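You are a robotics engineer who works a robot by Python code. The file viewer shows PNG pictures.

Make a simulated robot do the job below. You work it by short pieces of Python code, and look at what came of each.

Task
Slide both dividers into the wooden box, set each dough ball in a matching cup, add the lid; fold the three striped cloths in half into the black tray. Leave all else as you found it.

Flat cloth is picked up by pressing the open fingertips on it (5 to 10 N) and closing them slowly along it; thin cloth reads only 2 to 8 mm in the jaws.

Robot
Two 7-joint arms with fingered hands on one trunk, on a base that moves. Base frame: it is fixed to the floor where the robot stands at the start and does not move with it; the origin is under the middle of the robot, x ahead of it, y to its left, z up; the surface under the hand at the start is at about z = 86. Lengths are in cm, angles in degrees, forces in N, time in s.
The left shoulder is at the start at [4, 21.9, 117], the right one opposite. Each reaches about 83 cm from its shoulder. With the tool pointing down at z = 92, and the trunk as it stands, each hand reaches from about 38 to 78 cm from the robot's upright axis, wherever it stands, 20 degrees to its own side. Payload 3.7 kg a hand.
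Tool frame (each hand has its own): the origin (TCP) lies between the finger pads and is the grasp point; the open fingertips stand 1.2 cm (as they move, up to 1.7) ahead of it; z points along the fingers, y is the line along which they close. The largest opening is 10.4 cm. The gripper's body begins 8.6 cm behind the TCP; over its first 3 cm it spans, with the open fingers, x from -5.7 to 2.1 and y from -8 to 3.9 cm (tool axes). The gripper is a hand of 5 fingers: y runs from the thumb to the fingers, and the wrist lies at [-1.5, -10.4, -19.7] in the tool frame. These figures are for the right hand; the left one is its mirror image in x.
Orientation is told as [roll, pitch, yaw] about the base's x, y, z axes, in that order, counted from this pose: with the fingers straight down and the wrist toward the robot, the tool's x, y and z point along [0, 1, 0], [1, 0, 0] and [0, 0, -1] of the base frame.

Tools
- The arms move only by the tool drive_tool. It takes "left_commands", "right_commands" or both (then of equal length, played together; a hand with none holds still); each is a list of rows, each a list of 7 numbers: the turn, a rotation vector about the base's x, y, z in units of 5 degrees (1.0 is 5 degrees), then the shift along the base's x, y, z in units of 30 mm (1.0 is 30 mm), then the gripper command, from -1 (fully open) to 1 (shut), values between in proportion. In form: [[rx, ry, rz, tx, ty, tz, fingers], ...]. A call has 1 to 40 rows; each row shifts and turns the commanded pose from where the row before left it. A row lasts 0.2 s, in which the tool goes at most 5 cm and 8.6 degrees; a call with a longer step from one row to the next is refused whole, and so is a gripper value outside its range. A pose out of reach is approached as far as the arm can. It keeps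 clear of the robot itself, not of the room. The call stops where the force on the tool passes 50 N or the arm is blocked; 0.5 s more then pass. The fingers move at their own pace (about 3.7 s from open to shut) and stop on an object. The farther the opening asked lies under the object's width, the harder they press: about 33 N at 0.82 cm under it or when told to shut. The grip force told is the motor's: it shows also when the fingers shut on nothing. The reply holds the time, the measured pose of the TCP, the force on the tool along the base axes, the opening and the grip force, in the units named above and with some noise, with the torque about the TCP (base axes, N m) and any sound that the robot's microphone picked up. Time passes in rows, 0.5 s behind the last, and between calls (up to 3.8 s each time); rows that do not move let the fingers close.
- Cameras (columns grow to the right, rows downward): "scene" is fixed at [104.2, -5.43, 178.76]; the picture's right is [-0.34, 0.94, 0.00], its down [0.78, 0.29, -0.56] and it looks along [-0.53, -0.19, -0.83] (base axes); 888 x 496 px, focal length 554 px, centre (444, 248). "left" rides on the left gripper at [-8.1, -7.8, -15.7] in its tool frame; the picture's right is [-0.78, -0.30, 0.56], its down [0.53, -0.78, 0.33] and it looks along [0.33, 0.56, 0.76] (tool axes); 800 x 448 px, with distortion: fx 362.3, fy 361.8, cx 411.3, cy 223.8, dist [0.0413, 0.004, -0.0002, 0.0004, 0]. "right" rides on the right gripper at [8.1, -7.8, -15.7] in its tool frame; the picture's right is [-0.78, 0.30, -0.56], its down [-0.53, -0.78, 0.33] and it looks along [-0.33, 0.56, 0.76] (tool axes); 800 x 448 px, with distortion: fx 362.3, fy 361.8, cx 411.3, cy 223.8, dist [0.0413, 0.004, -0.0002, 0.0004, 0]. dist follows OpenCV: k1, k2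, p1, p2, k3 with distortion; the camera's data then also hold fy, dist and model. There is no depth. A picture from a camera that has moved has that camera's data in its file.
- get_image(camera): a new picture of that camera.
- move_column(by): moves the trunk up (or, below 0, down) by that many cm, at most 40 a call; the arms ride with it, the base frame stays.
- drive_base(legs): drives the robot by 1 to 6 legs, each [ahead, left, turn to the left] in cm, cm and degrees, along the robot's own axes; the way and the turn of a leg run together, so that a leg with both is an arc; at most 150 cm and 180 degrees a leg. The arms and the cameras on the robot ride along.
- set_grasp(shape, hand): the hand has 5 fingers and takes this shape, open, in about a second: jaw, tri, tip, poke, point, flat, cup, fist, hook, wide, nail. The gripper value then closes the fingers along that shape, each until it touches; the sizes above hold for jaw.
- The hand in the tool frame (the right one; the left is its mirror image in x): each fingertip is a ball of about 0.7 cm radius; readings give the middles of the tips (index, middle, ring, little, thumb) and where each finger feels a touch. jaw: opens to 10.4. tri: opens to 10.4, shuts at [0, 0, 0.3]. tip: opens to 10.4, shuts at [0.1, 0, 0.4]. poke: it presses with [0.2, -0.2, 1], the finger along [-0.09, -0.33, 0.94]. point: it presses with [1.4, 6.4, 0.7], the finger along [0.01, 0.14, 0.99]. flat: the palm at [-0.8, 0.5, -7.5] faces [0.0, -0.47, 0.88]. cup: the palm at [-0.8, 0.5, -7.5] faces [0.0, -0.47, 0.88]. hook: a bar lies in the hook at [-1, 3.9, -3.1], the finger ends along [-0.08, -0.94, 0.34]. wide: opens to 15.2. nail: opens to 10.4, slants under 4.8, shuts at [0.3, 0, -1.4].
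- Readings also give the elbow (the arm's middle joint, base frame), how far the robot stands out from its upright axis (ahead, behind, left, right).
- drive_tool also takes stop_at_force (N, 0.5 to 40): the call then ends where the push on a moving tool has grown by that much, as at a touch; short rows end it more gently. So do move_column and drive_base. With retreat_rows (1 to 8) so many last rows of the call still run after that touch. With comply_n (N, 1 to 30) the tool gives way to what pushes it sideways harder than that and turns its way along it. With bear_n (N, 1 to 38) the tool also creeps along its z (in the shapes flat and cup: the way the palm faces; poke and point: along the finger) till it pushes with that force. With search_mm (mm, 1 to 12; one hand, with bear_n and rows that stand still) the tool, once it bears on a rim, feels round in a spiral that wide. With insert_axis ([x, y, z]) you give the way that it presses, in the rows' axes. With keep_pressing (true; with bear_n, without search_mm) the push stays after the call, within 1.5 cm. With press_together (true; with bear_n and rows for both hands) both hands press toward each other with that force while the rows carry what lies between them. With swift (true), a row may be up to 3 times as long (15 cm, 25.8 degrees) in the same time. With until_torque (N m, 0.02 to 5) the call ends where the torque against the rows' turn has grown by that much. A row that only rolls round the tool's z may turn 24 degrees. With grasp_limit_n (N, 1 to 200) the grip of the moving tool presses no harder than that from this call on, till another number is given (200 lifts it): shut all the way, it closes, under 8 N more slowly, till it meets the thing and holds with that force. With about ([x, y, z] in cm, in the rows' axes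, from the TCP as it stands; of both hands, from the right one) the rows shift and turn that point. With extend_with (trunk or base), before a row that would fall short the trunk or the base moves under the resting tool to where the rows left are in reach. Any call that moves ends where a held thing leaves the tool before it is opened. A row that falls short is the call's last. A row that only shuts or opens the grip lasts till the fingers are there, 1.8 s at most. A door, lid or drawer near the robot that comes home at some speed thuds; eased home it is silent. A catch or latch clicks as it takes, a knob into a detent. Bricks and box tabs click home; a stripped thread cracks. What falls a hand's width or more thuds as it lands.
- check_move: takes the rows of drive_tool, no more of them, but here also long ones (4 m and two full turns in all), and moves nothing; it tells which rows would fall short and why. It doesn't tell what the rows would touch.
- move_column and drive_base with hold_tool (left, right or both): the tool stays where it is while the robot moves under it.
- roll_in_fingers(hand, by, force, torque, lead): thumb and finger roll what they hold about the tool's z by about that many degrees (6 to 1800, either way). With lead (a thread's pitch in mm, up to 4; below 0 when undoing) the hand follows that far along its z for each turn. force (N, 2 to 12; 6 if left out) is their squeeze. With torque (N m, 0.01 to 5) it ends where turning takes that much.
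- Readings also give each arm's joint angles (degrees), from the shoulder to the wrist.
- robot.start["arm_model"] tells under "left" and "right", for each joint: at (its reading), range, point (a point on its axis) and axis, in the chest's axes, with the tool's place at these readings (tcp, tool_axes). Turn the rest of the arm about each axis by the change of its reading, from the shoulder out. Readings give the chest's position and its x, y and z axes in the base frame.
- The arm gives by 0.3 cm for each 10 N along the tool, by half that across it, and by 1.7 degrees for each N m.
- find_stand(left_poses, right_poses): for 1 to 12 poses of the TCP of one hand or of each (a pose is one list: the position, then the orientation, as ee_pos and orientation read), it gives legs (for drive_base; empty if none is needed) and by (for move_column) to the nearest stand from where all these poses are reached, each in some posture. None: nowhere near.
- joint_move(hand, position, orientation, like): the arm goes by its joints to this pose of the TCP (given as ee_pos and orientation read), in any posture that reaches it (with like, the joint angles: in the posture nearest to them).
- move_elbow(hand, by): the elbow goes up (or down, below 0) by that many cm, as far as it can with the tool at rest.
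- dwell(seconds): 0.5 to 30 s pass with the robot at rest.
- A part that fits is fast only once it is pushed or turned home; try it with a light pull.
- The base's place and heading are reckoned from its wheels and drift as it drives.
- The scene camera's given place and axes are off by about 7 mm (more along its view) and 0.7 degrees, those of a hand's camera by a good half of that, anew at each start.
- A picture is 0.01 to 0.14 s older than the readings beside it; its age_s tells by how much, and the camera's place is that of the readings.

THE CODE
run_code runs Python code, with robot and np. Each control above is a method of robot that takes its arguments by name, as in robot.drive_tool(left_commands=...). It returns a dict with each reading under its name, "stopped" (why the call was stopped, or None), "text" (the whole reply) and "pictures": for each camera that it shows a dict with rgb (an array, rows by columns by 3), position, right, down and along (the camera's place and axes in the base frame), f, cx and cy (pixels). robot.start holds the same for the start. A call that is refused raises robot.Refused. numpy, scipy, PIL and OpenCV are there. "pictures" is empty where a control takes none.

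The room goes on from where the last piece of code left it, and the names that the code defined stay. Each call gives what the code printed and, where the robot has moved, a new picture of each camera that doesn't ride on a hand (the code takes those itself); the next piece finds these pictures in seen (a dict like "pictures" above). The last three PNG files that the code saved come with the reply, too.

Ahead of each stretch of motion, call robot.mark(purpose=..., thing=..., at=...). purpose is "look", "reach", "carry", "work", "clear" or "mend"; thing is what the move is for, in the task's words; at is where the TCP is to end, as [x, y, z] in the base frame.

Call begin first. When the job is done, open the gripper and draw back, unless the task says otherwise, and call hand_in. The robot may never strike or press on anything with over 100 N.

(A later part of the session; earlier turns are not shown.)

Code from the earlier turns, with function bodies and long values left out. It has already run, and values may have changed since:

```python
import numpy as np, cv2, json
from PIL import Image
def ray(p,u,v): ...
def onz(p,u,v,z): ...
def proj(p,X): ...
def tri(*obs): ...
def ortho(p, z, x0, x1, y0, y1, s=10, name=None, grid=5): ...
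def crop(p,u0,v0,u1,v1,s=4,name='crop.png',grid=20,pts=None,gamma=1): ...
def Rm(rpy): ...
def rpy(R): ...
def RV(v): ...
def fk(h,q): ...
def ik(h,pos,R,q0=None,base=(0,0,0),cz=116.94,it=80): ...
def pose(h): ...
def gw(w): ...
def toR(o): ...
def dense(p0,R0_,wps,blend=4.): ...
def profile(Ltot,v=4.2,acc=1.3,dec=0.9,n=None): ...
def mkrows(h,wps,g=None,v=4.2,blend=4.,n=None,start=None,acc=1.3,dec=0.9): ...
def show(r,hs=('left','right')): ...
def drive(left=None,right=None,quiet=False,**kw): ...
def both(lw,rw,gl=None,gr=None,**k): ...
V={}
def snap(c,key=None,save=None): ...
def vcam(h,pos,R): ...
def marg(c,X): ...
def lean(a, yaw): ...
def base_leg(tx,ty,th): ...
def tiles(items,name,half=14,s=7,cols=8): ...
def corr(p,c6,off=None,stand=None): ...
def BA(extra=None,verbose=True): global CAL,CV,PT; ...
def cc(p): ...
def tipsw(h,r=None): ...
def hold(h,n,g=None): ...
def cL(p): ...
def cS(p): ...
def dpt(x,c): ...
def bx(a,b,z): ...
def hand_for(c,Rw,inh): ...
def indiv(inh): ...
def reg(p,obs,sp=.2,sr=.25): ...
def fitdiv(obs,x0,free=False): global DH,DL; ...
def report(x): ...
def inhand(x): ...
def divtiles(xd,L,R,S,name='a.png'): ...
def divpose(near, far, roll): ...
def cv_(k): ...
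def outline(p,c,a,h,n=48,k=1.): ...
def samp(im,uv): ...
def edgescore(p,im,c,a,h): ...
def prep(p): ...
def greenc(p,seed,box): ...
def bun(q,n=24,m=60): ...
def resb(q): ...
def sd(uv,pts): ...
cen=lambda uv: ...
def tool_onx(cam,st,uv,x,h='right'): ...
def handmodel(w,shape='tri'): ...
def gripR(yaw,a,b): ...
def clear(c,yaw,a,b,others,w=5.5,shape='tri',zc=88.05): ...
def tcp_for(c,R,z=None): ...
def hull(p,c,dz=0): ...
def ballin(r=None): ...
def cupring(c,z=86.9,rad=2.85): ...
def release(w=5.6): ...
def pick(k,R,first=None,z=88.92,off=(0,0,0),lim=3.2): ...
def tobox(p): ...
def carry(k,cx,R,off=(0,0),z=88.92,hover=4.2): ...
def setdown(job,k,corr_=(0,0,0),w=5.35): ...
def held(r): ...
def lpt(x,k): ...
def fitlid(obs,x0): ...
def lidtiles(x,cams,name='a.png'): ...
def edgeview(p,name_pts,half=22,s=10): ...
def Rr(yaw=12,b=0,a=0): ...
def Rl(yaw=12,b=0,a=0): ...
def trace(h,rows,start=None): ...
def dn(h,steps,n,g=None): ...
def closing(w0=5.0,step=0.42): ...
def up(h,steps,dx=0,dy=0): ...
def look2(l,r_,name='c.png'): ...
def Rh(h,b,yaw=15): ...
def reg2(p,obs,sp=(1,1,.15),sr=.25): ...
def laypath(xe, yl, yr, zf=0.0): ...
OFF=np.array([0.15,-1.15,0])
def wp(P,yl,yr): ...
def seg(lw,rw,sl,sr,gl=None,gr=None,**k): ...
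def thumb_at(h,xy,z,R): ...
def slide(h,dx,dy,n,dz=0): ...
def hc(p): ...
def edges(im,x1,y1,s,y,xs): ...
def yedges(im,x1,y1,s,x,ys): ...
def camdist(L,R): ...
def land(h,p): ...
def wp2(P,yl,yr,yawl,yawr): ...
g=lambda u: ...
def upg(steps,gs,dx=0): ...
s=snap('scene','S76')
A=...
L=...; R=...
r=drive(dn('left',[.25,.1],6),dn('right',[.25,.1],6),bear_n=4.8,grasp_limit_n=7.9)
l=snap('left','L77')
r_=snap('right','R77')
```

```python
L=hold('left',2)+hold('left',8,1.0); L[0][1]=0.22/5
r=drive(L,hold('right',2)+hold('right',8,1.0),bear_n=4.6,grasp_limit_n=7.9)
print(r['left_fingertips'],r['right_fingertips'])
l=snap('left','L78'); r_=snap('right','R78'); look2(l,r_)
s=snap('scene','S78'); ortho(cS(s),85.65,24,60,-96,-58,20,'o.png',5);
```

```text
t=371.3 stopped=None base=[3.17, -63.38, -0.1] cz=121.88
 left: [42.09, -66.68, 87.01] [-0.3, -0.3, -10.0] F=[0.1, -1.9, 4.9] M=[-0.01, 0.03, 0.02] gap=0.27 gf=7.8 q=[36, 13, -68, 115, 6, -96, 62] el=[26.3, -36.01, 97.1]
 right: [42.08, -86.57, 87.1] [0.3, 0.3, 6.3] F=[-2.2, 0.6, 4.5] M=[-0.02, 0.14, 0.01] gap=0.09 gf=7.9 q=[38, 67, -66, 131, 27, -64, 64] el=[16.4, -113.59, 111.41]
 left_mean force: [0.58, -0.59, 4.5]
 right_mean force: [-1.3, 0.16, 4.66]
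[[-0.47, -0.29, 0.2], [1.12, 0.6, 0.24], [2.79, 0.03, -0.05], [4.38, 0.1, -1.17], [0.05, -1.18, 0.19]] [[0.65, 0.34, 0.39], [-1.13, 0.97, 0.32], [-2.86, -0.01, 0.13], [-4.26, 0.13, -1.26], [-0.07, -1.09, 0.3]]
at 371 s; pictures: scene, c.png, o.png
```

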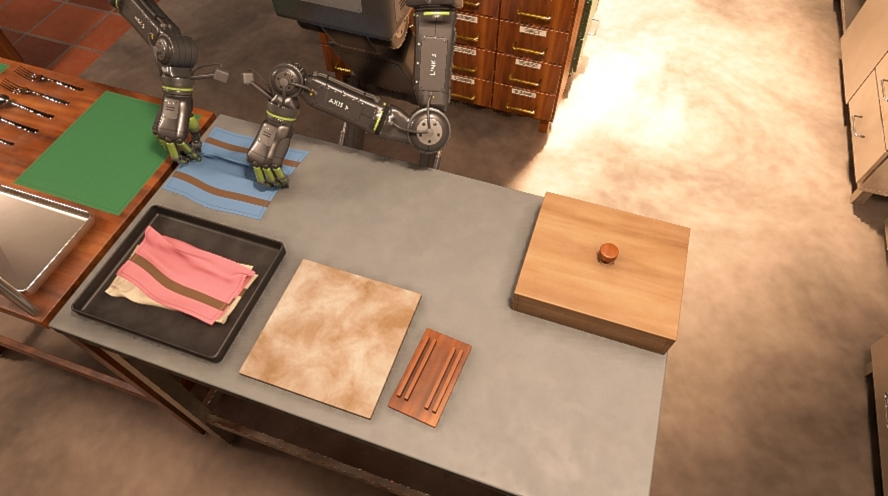

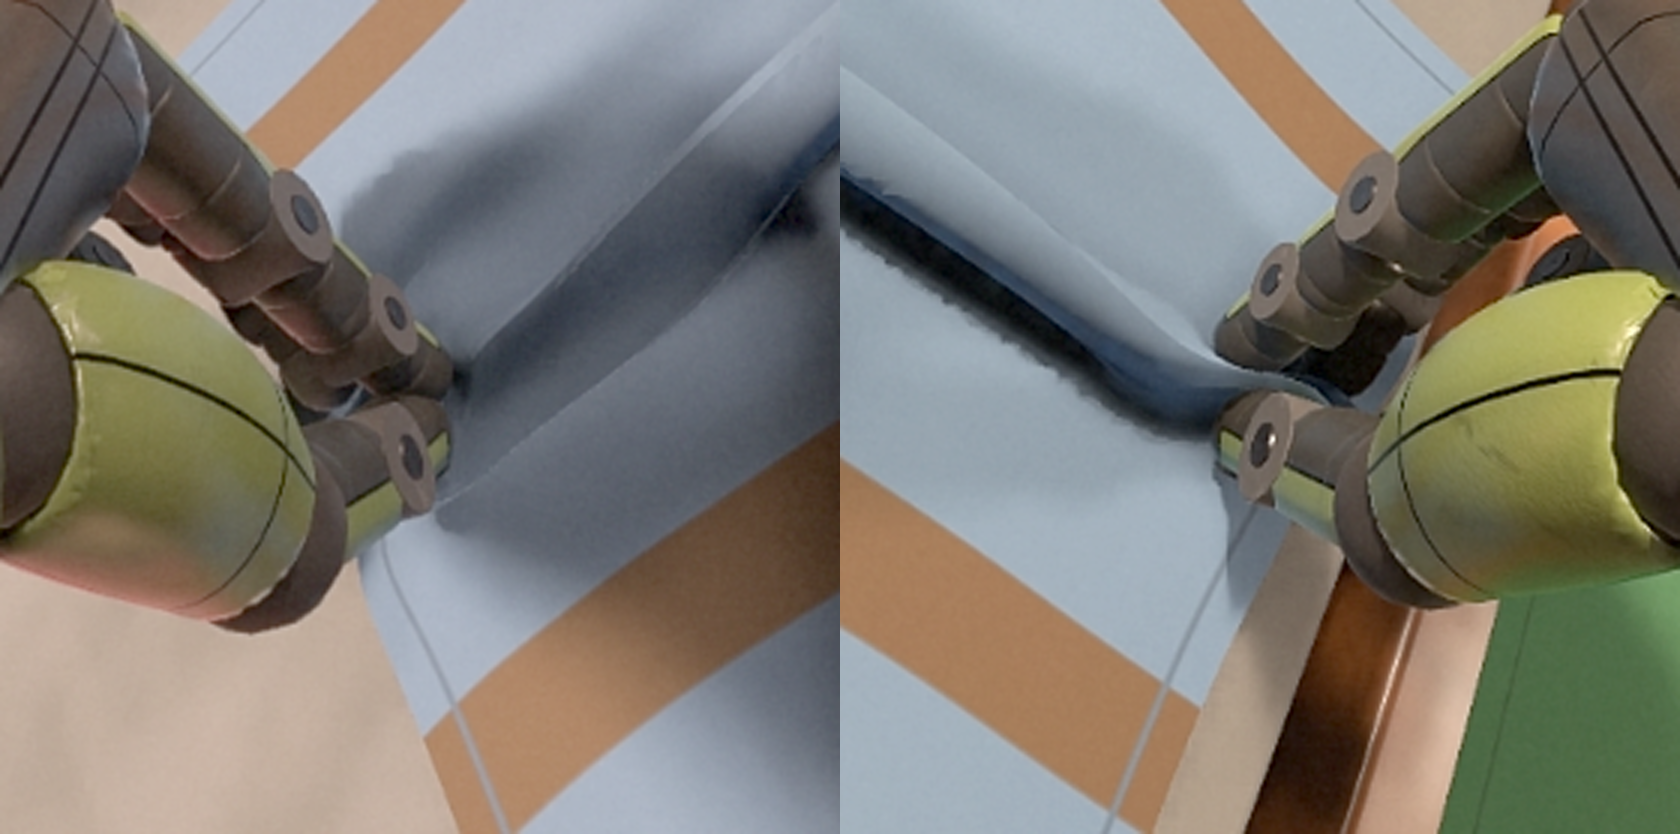

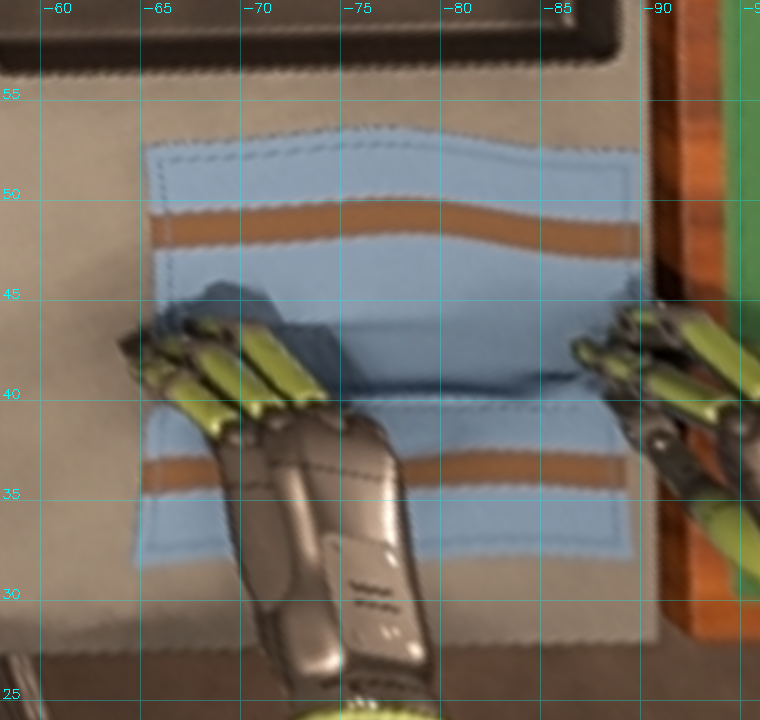

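```python
robot.mark(purpose='mend',thing='blue striped cloth',at=[42.1,-66.7,88.6])
L=upg([.3,.6,.5,.2],[1,1,1,1])+hold('left',3,gw(3.8))
R=upg([.2,.3,.2,.1],[1,1,1,1])+hold('right',3,1.0)
r=drive(L,R)
if r['stopped'] and r['left_finger_gap']<3:
    r=drive(hold('left',2,gw(3.8)))
print(r['left_fingertips'],r['right_fingertips'])
l=snap('left','L79'); r_=snap('right','R79'); look2(l,r_)
s=snap('scene','S79')
A=[ortho(cc(l),85.65,28,58,-78,-59,24,None,5),ortho(cc(r_),85.65,28,58,-92,-73,24,None,5),ortho(cS(s),85.65,28,58,-94,-61,24,None,5)]
Image.fromarray(np.hstack(A)).save('o.png')
```

```text
t=373.6 stopped=None base=[3.17, -63.38, -0.1] cz=121.9
 left: [42.13, -66.56, 88.34] [-0.1, -0.2, -9.9] F=[0.0, 0.2, 0.0] M=[-0.04, 0.01, -0.01] gap=3.71 gf=0.0 q=[37, 12, -67, 116, 7, -99, 62] el=[26.81, -36.19, 97.38]
 right: [42.16, -86.6, 87.74] [0.2, 0.2, 6.3] F=[0.3, -0.1, 0.3] M=[0.02, 0.06, 0.03] gap=0.08 gf=8.3 q=[38, 68, -65, 132, 28, -65, 64] el=[16.41, -113.71, 111.69]
 left_mean force: [-0.06, 0.21, -0.04]
 right_mean force: [0.18, -0.09, 0.37]
[[-0.6, 2.57, 0.33], [1.06, 2.6, 0.42], [2.79, 2.68, 0.08], [4.29, 2.88, -1.22], [0.01, -2.68, 0.36]] [[0.64, 0.41, 0.49], [-1.13, 0.97, 0.32], [-2.86, -0.01, 0.13], [-4.26, 0.13, -1.26], [0.02, -0.97, 0.28]]
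at 374 s; pictures: scene, c.png, o.png
```

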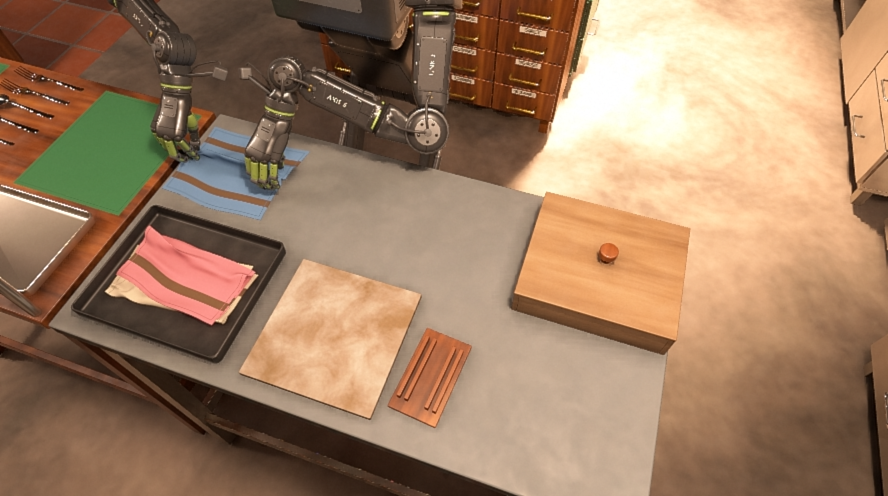

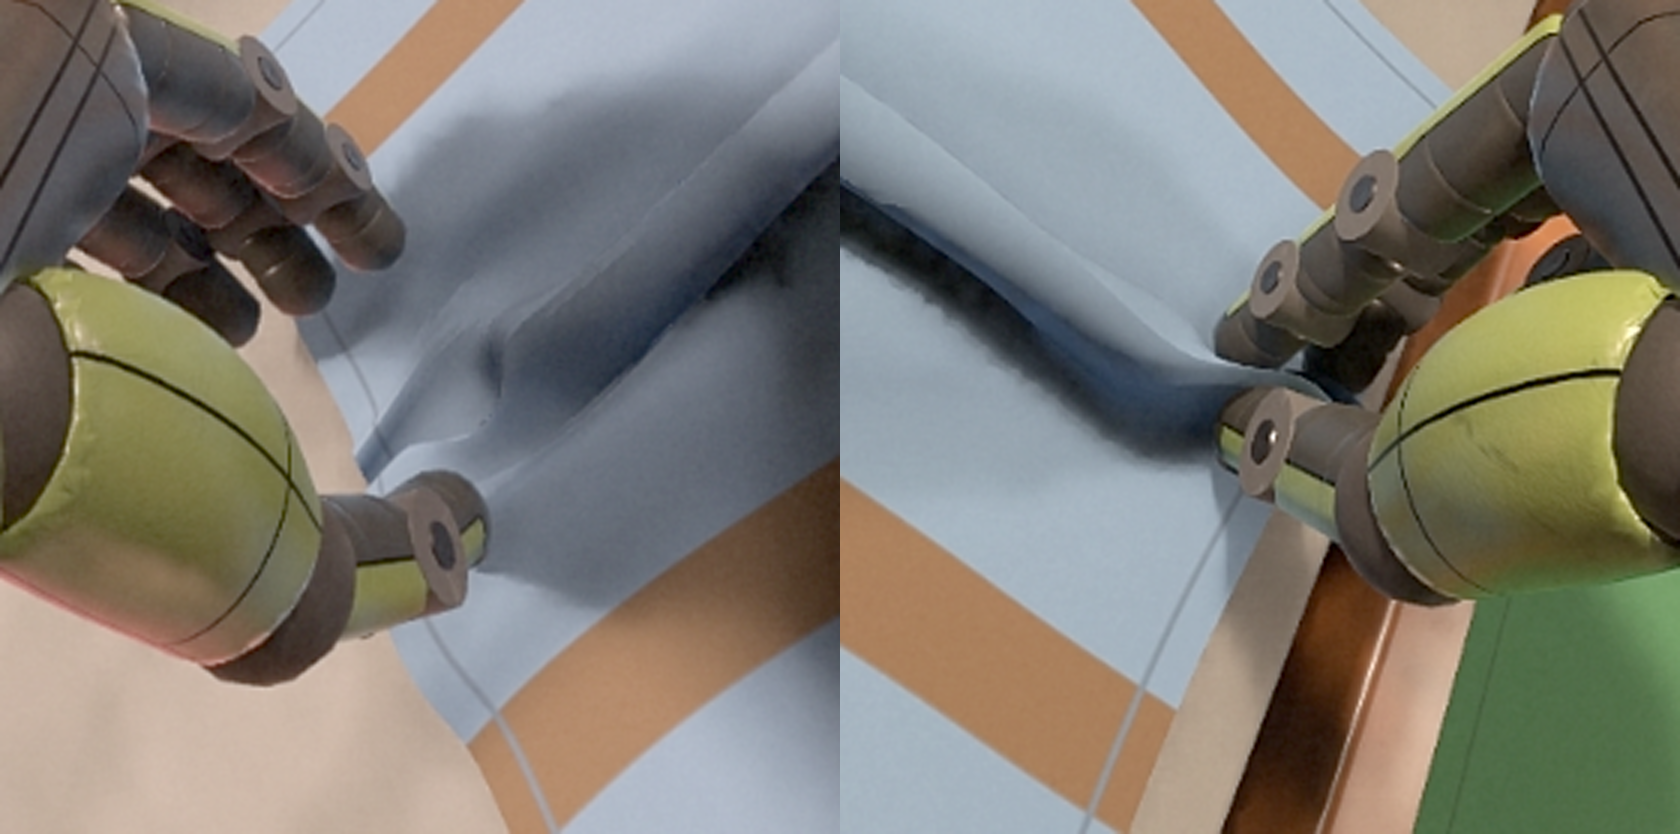

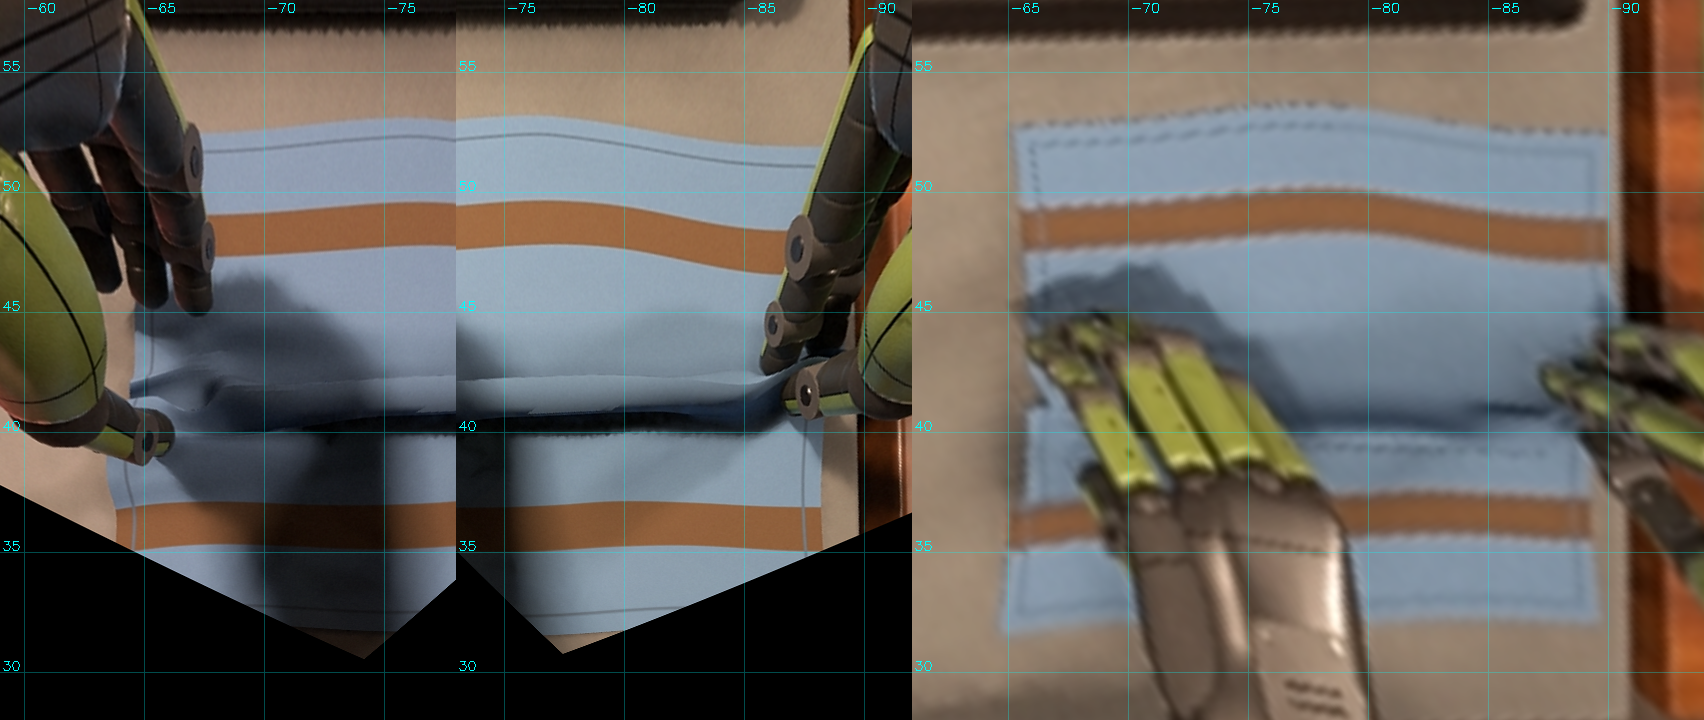

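```python
robot.mark(purpose='reach',thing='blue striped cloth',at=[42.25,-67.1,87.0])
r=drive(mkrows('left',[([42.28,-67.1,87.4],Rh('left',-0.05,11.5))],g=gw(3.8),v=.5,acc=.3,dec=.2))
r=drive(dn('left',[.2,.1],6),bear_n=4.4,grasp_limit_n=7.9)
m=r['left_moment'][1]/max(r['left_ft_force'][2],2)*100; print('load at',-m)
L=hold('left',2)+hold('left',8,1.0); L[0][1]=float(np.clip(m*0.15,-.4,.4))/5
r=drive(L,bear_n=4.4,grasp_limit_n=7.9)
print(r['left_fingertips'],r['right_fingertips'])
l=snap('left','L80'); r_=snap('right','R80'); look2(l,r_)
s=snap('scene','S80')
A=[ortho(cc(l),85.65,28,58,-78,-59,24,None,5),ortho(cc(r_),85.65,28,58,-92,-73,24,None,5),ortho(cS(s),85.65,28,58,-94,-61,24,None,5)]
Image.fromarray(np.hstack(A)).save('o.png')
```

```text
t=374.8 stopped=None base=[3.17, -63.38, -0.1] cz=121.89
 left: [42.31, -67.12, 87.38] [0.0, 0.0, -11.5] F=[-0.1, -0.1, 0.1] M=[0.01, 0.0, 0.02] gap=3.71 gf=0.0 q=[37, 12, -68, 114, 7, -96, 61] el=[26.71, -36.28, 97.29]
t=376.5 stopped=None base=[3.17, -63.38, -0.1] cz=121.89
 left: [42.29, -67.14, 86.96] [0.0, 0.0, -11.4] F=[-0.4, 0.5, 3.2] M=[-0.03, -0.1, 0.0] gap=3.96 gf=0.1 q=[36, 12, -68, 114, 7, -96, 61] el=[26.5, -36.29, 97.11]
 left_mean force: [-0.39, 0.11, 5.16]
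 right_mean force: [0.16, -0.12, 0.36]
load at 3.125
t=379.0 stopped=None base=[3.17, -63.38, -0.1] cz=121.9
 left: [42.4, -67.08, 86.87] [0.3, -0.8, -11.4] F=[1.3, -0.4, 3.8] M=[-0.06, -0.09, -0.03] gap=1.72 gf=8.6 q=[36, 12, -68, 114, 6, -96, 61] el=[26.41, -36.21, 97.08]
 left_mean force: [1.41, -0.75, 3.83]
 right_mean force: [0.11, -0.09, 0.44]
[[-0.58, 1.14, 0.27], [1.1, 1.5, 0.27], [2.91, 1.07, 0.0], [4.34, 1.31, -1.22], [-0.08, -0.83, 0.01]] [[0.64, 0.41, 0.49], [-1.13, 0.97, 0.32], [-2.86, -0.01, 0.13], [-4.26, 0.13, -1.26], [0.02, -0.97, 0.28]]
at 379 s; pictures: scene, c.png, o.png
```

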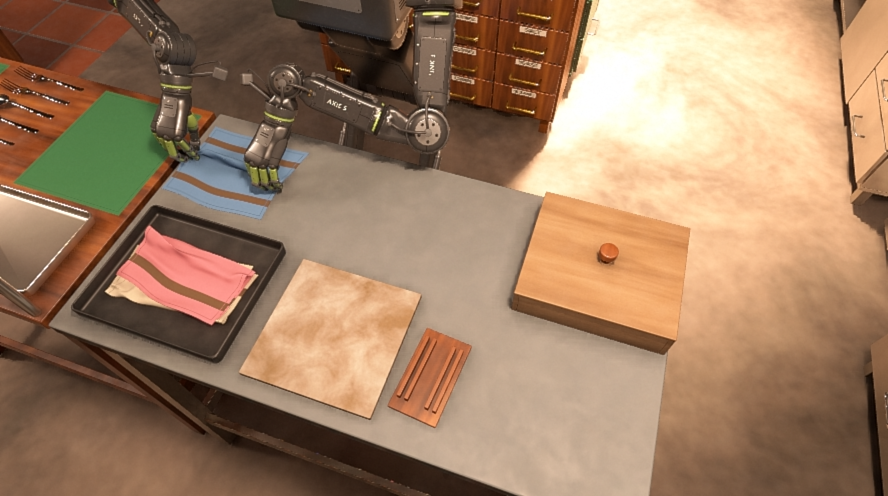

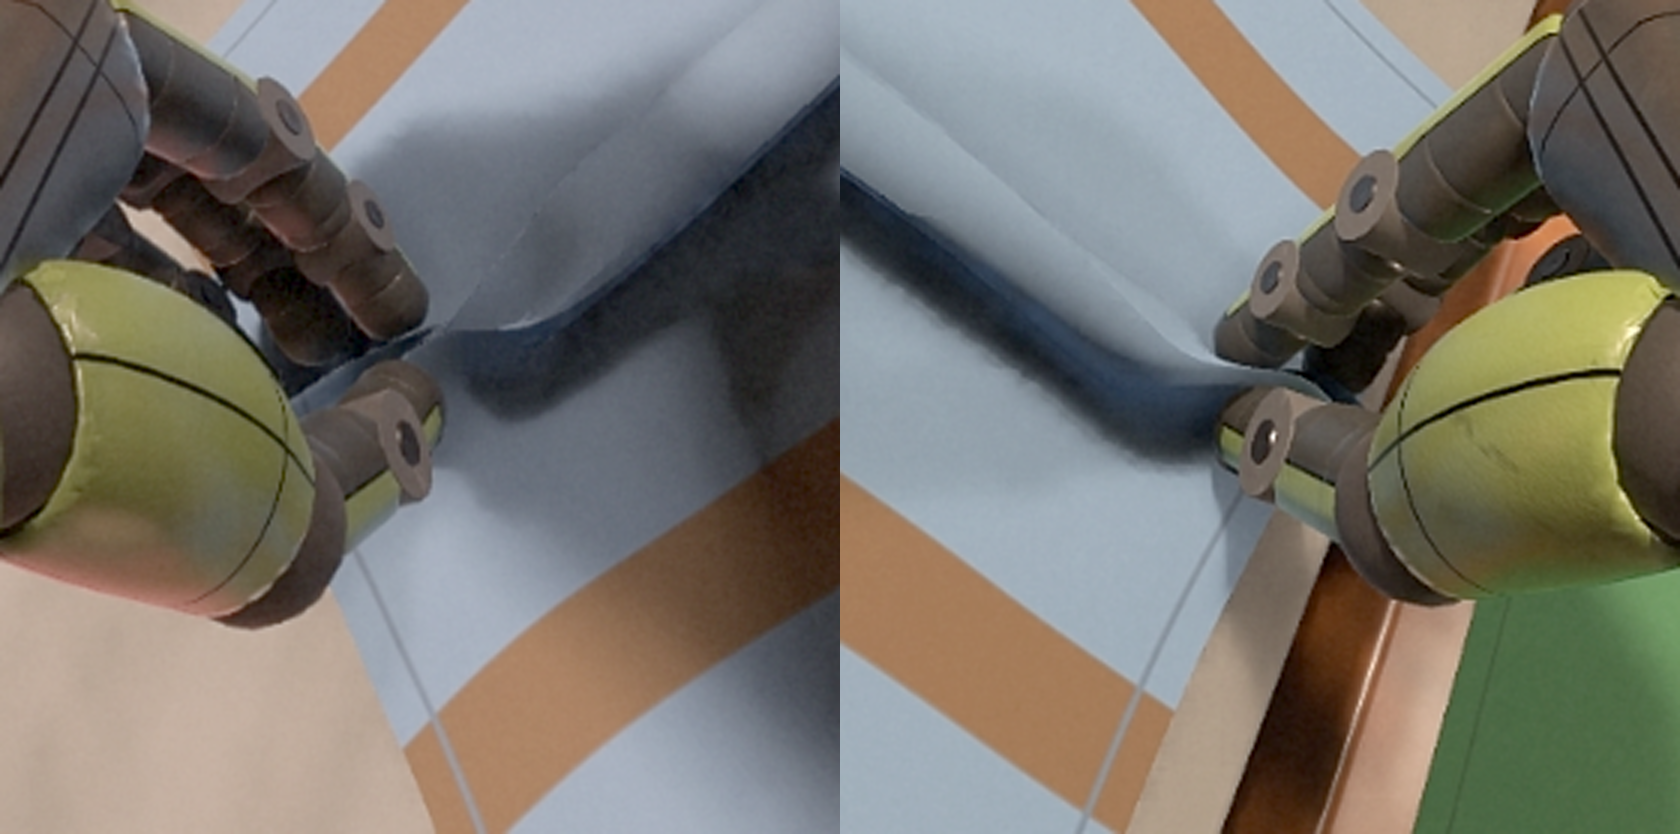

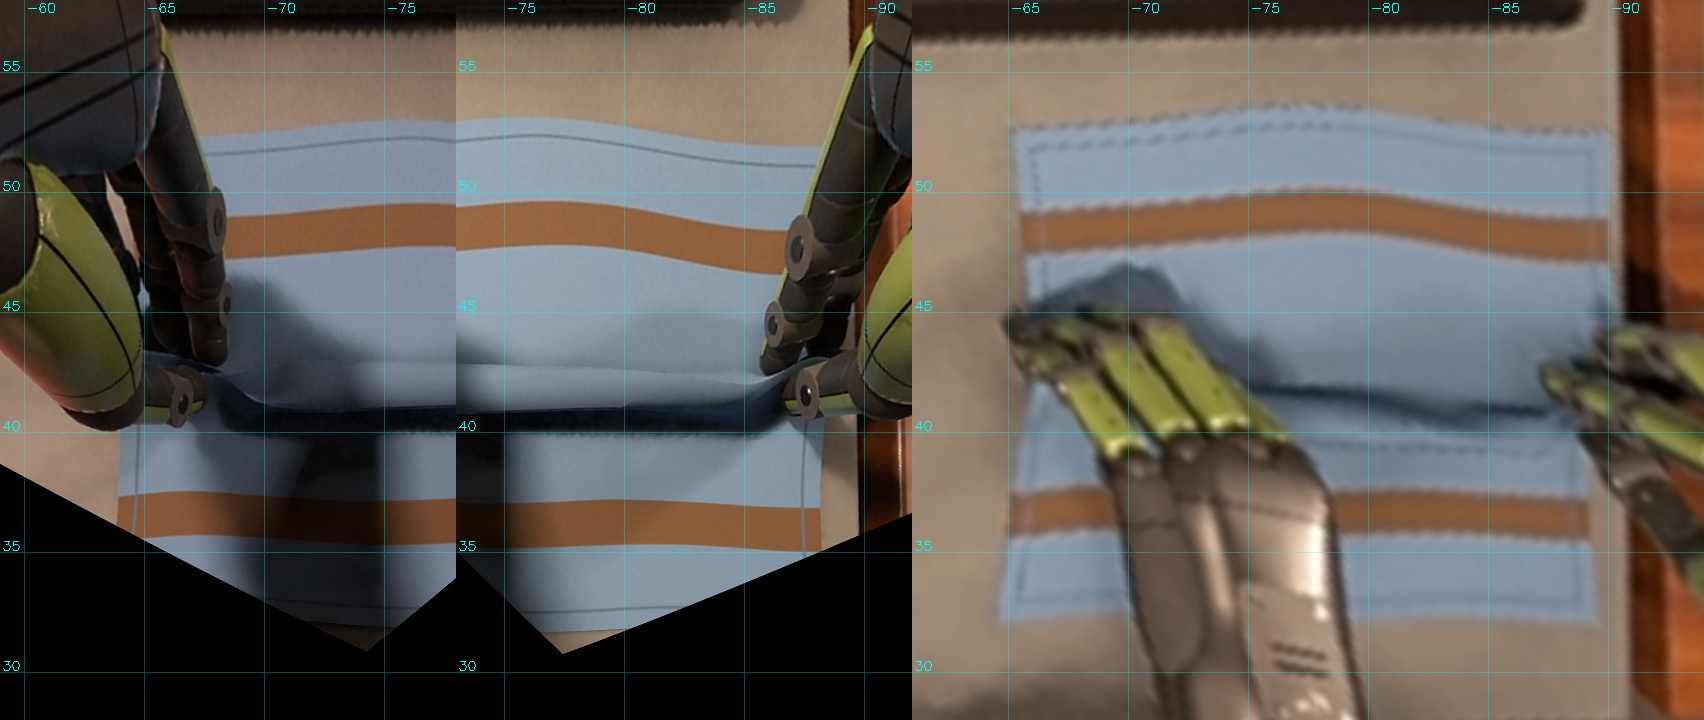

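```python
r=drive(hold('left',6,1.0),bear_n=4.0,grasp_limit_n=7.9)
print(r['left_fingertips'],r['right_fingertips'])
l=snap('left','L81'); r_=snap('right','R81'); look2(l,r_)
```

```text
t=380.4 stopped=None base=[3.17, -63.38, -0.1] cz=121.9
 left: [42.41, -67.08, 86.88] [0.3, -0.8, -11.4] F=[1.6, -0.8, 3.8] M=[-0.02, -0.11, -0.02] gap=1.5 gf=7.7 q=[36, 12, -68, 114, 6, -96, 61] el=[26.41, -36.21, 97.08]
 left_mean force: [1.65, -0.89, 3.89]
 right_mean force: [0.08, -0.05, 0.49]
[[-0.55, 0.96, 0.21], [1.13, 1.39, 0.29], [2.68, 0.82, 0.03], [4.32, 1.17, -1.22], [-0.05, -0.59, -0.04]] [[0.64, 0.41, 0.49], [-1.13, 0.97, 0.32], [-2.86, -0.01, 0.13], [-4.26, 0.13, -1.26], [0.02, -0.97, 0.28]]
at 380 s; pictures: scene, c.png
```

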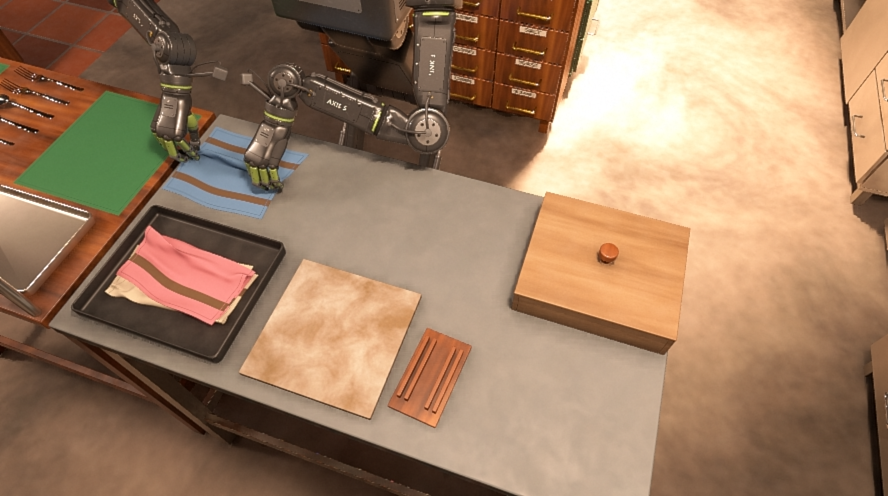

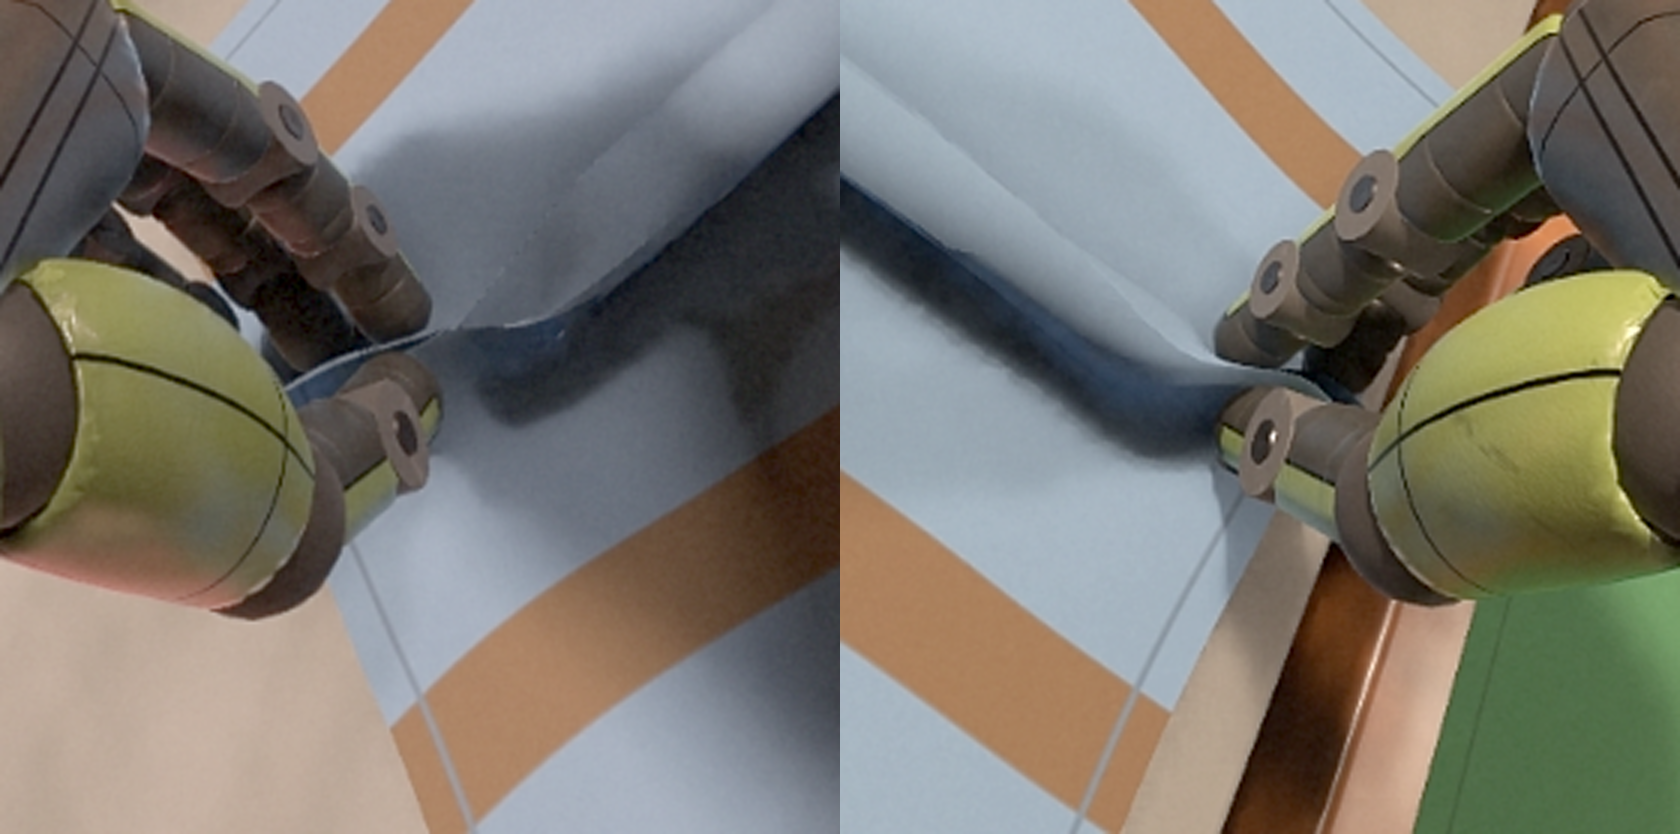

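```python
robot.mark(purpose='work',thing='blue striped cloth',at=[43.2,-86.5,93.0])
stL=[.15,.1,.1,.3,.6,.9,1.2,1.4,1.3]; stR=[.01,.01,.01,.1,.4,.8,1.2,1.4,1.3]
Lr=up('left',stL,dx=.8,dy=-.1); Rr_=up('right',stR,dx=1.0,dy=.15)
for rows in (Lr,Rr_):
    for i in range(4,9): rows[i][1]=-0.8/5
r=drive(Lr,Rr_)
print(r['left_fingertips'],r['right_fingertips'])
l=snap('left','L82','l.png'); r_=snap('right','R82','r.png')
```

```text
t=382.6 stopped=None base=[3.17, -63.38, -0.1] cz=121.9
 left: [43.06, -67.19, 92.7] [1.1, -4.4, -11.8] F=[-0.5, 0.1, -0.1] M=[-0.02, -0.05, 0.0] gap=1.07 gf=7.8 q=[41, 10, -66, 119, 7, -103, 59] el=[28.42, -37.4, 98.52]
 right: [43.19, -86.53, 93.0] [-0.1, -4.0, 6.3] F=[0.2, 0.0, 0.5] M=[0.01, 0.06, 0.03] gap=0.08 gf=8.2 q=[42, 70, -61, 137, 31, -68, 64] el=[16.39, -114.21, 113.29]
[[-0.55, 0.96, 0.3], [1.11, 1.0, 0.27], [2.73, 0.67, -0.02], [4.26, 0.93, -1.17], [-0.05, -0.59, -0.04]] [[0.64, 0.41, 0.49], [-1.13, 0.97, 0.32], [-2.86, -0.01, 0.13], [-4.26, 0.13, -1.26], [0.02, -0.97, 0.28]]
at 383 s; pictures: scene, l.png, r.png
```

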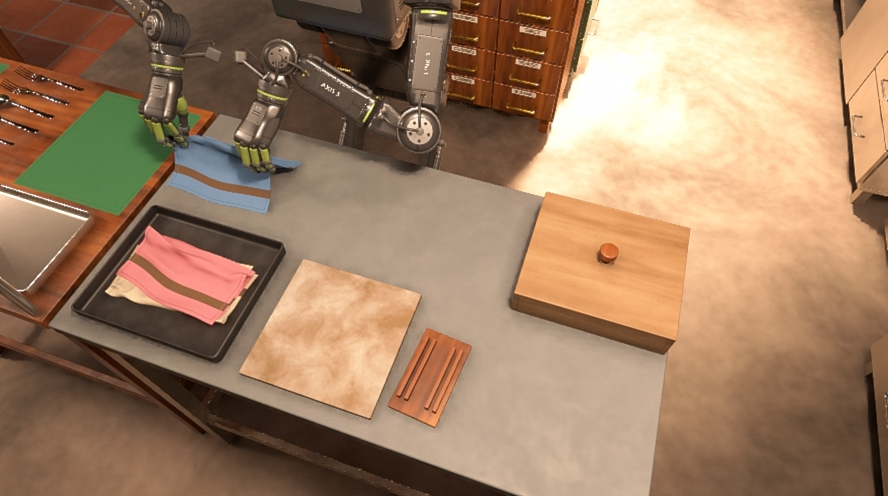

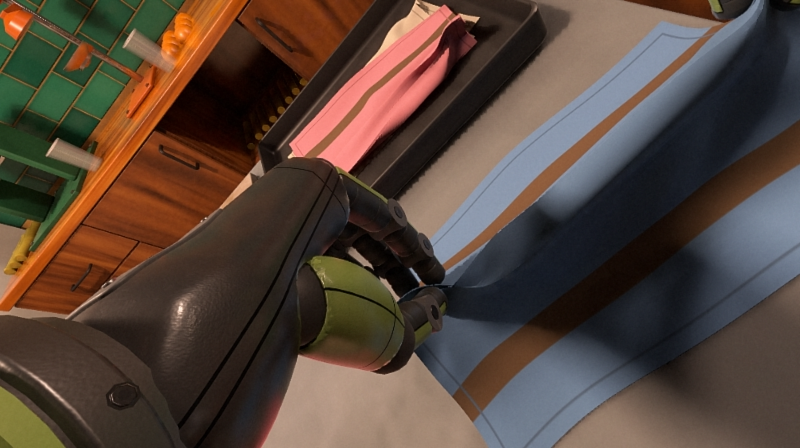

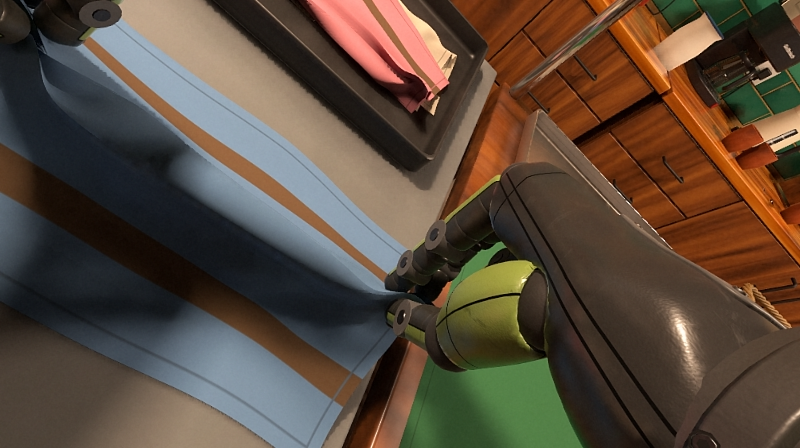

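```python
robot.mark(purpose='carry',thing='blue striped cloth',at=[70,-80,104.5])
lw=[([45.8,-67.1,101.5],Rh('left',-12,11.5)),([52,-65,104.5],Rh('left',-17,11.5)),([69,-60.6,104.5],Rh('left',-24,11.5))]
rw=[([45.8,-86.4,101.5],Rh('right',-12,7.5)),([52,-84.3,104.5],Rh('right',-17,8)),([69,-79.9,104.5],Rh('right',-24,8.5))]
L,R=both(lw,rw,v=2.4,acc=.5,dec=.35,blend=3)
t=robot.check_move(left_commands=L,right_commands=R)['text']; print(len(L),t[:200])
if t.startswith('every'):
    r=drive(L,R)
    print(r['left_fingertips'],r['right_fingertips'])
    l=snap('left','L83','l.png'); r_=snap('right','R83','r.png'); s=snap('scene','S83')
    crop(s,80,170,270,320,6,'c.png',10);
```

```text
20 every row is in reach
left fingertips at the last pose, as now bent (base frame): [[69.9, -61.4, 104.5], [70.3, -59.7, 104.7], [70.2, -58.1, 105.0], [70.2, -56.6, 106.3], [68.5, -60.6, 104.2]]
right f
t=387.2 stopped=None base=[3.17, -63.38, -0.1] cz=121.85
 left: [69.06, -60.6, 104.44] [5.0, -23.3, -12.5] F=[-0.2, 0.0, 0.0] M=[0.01, -0.01, 0.01] gap=1.07 gf=7.3 q=[64, 16, -57, 87, 16, -70, 45] el=[35.5, -34.38, 109.1]
 right: [69.06, -79.81, 104.43] [-4.3, -23.8, 9.6] F=[0.1, 0.0, 0.7] M=[0.01, 0.1, 0.04] gap=0.07 gf=8.3 q=[64, 38, -60, 95, 27, -61, 45] el=[31.39, -103.02, 111.61]
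[[-0.55, 0.96, 0.3], [1.11, 1.0, 0.27], [2.73, 0.67, -0.02], [4.32, 0.77, -1.21], [-0.05, -0.59, -0.04]] [[0.69, 0.45, 0.41], [-1.13, 0.97, 0.32], [-2.86, -0.01, 0.13], [-4.26, 0.13, -1.26], [0.13, -0.88, 0.25]]
at 388 s; pictures: scene, l.png, r.png, c.png
```

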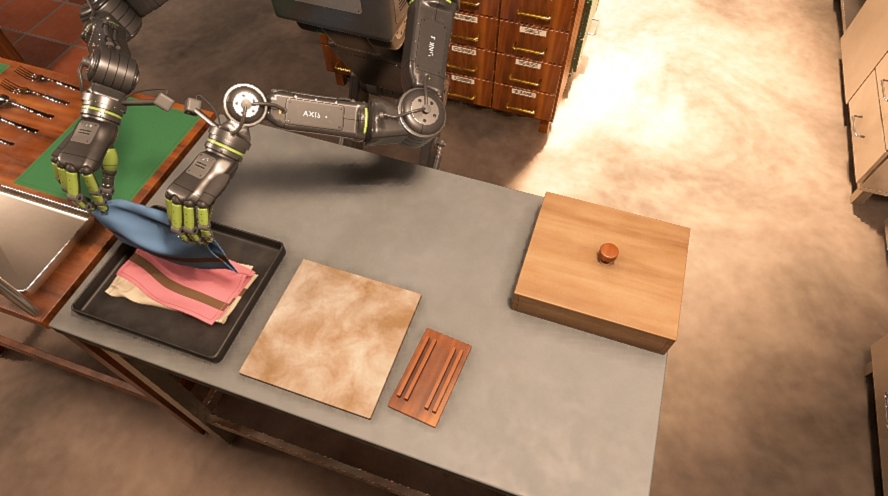

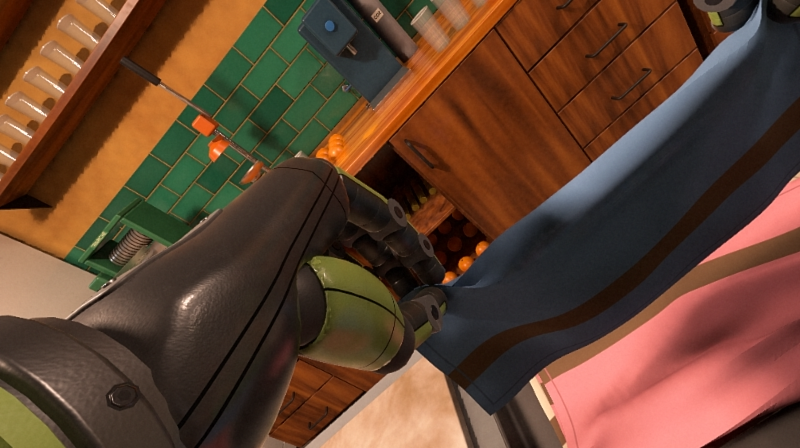

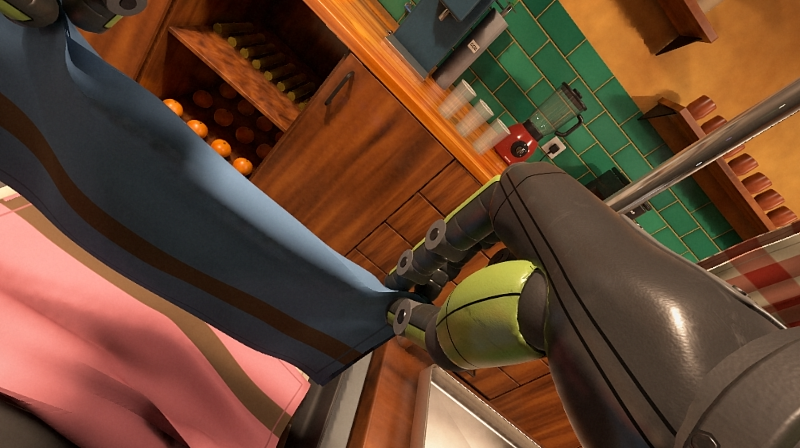

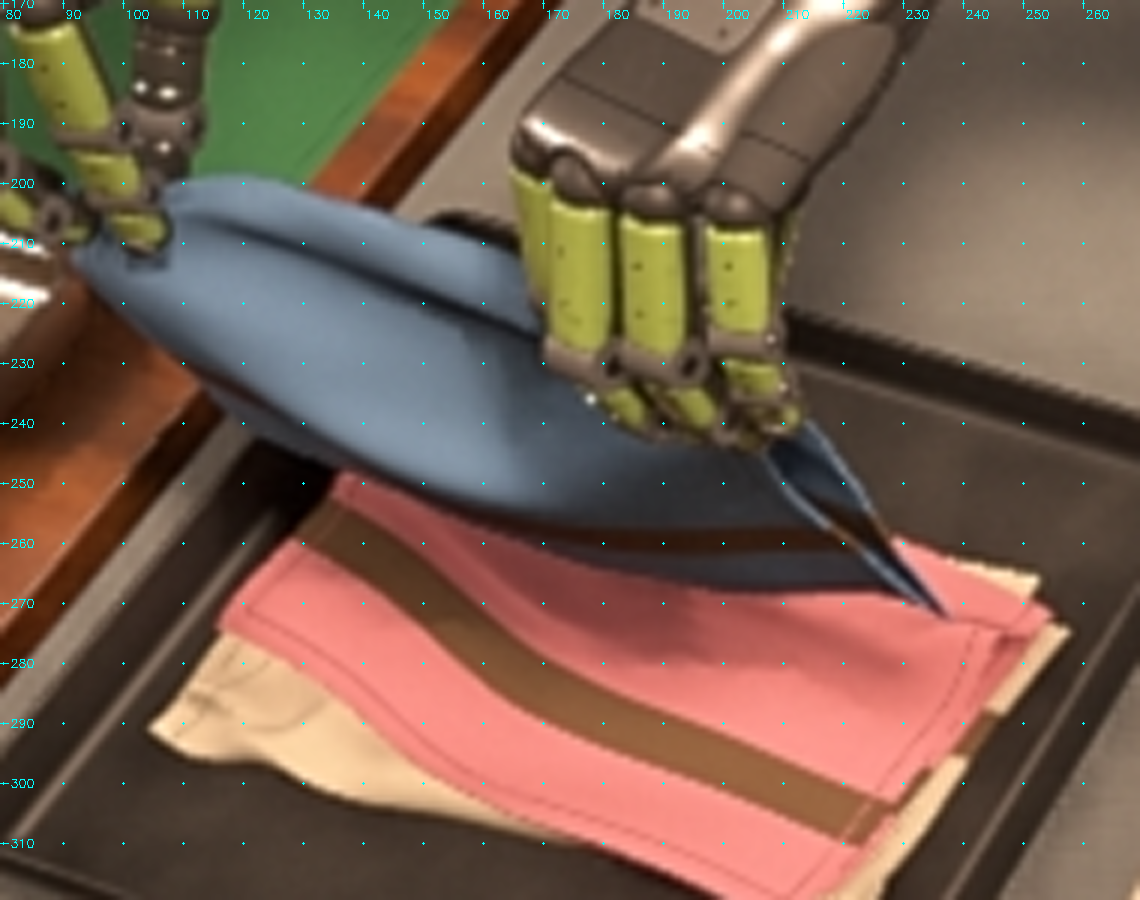

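```python
Lc=hc(V['L83']); Rc=hc(V['R83']); S=cS(V['S83'])
cl=tri((Lc,491,414),(S,237.5,272)); print('left',cl,pose('left')[0]+OFF)
o,d=ray(Rc,321,386); print('right near corner',[(o+d*(z-o[2])/d[2]).round(1) for z in(93,92.3,91.6)],pose('right')[0]+OFF)
lw,rw=wp2([(78.8,102.4,-31),(78.6,99.9,-30),(76.3,98.0,-28),(73,94.9,-25),(69,91.6,-22),(66.6,90.3,-20),(65.2,90.0,-20)],-61.8,-81.05,11.5,8.5)
L,R=both(lw,rw,v=1.45,acc=.5,dec=.3,blend=2.2)
t=robot.check_move(left_commands=L,right_commands=R)['text']; print(len(L),t[:60])
if t.startswith('every'):
    robot.mark(purpose='carry',thing='blue striped cloth',at=[float(x) for x in rw[-1][0].round(1)])
    r=drive(L,R)
    l=snap('left','L84','l.png'); r_=snap('right','R84','r.png'); s=snap('scene','S84')
    ortho(cS(s),87.0,55,87,-90,-52,20,'o.png',5);
```

```text
left (array([ 68.74, -57.84,  93.42]), [0.09, 0.09]) [ 69.21 -61.75 104.44]
right near corner [array([ 69.7, -83. ,  93. ]), array([ 70.2, -83.3,  92.3]), array([ 70.7, -83.6,  91.6])] [ 69.21 -80.96 104.43]
24 every row is in reach
left fingertips at the last pose, as n
t=393.2 stopped=None base=[3.17, -63.38, -0.1] cz=121.92
 left: [65.07, -60.6, 89.99] [4.1, -19.9, -12.1] F=[0.0, 0.2, -0.1] M=[-0.02, -0.01, -0.01] gap=1.07 gf=7.7 q=[49, 17, -62, 86, 4, -61, 52] el=[31.0, -33.69, 102.32]
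 right: [65.05, -79.88, 89.99] [-3.1, -19.7, 8.7] F=[0.3, -0.1, 0.6] M=[0.01, 0.09, 0.05] gap=0.07 gf=7.8 q=[48, 38, -62, 94, 14, -53, 53] el=[27.39, -103.18, 105.41]
at 393 s; pictures: scene, l.png, r.png, o.png
```

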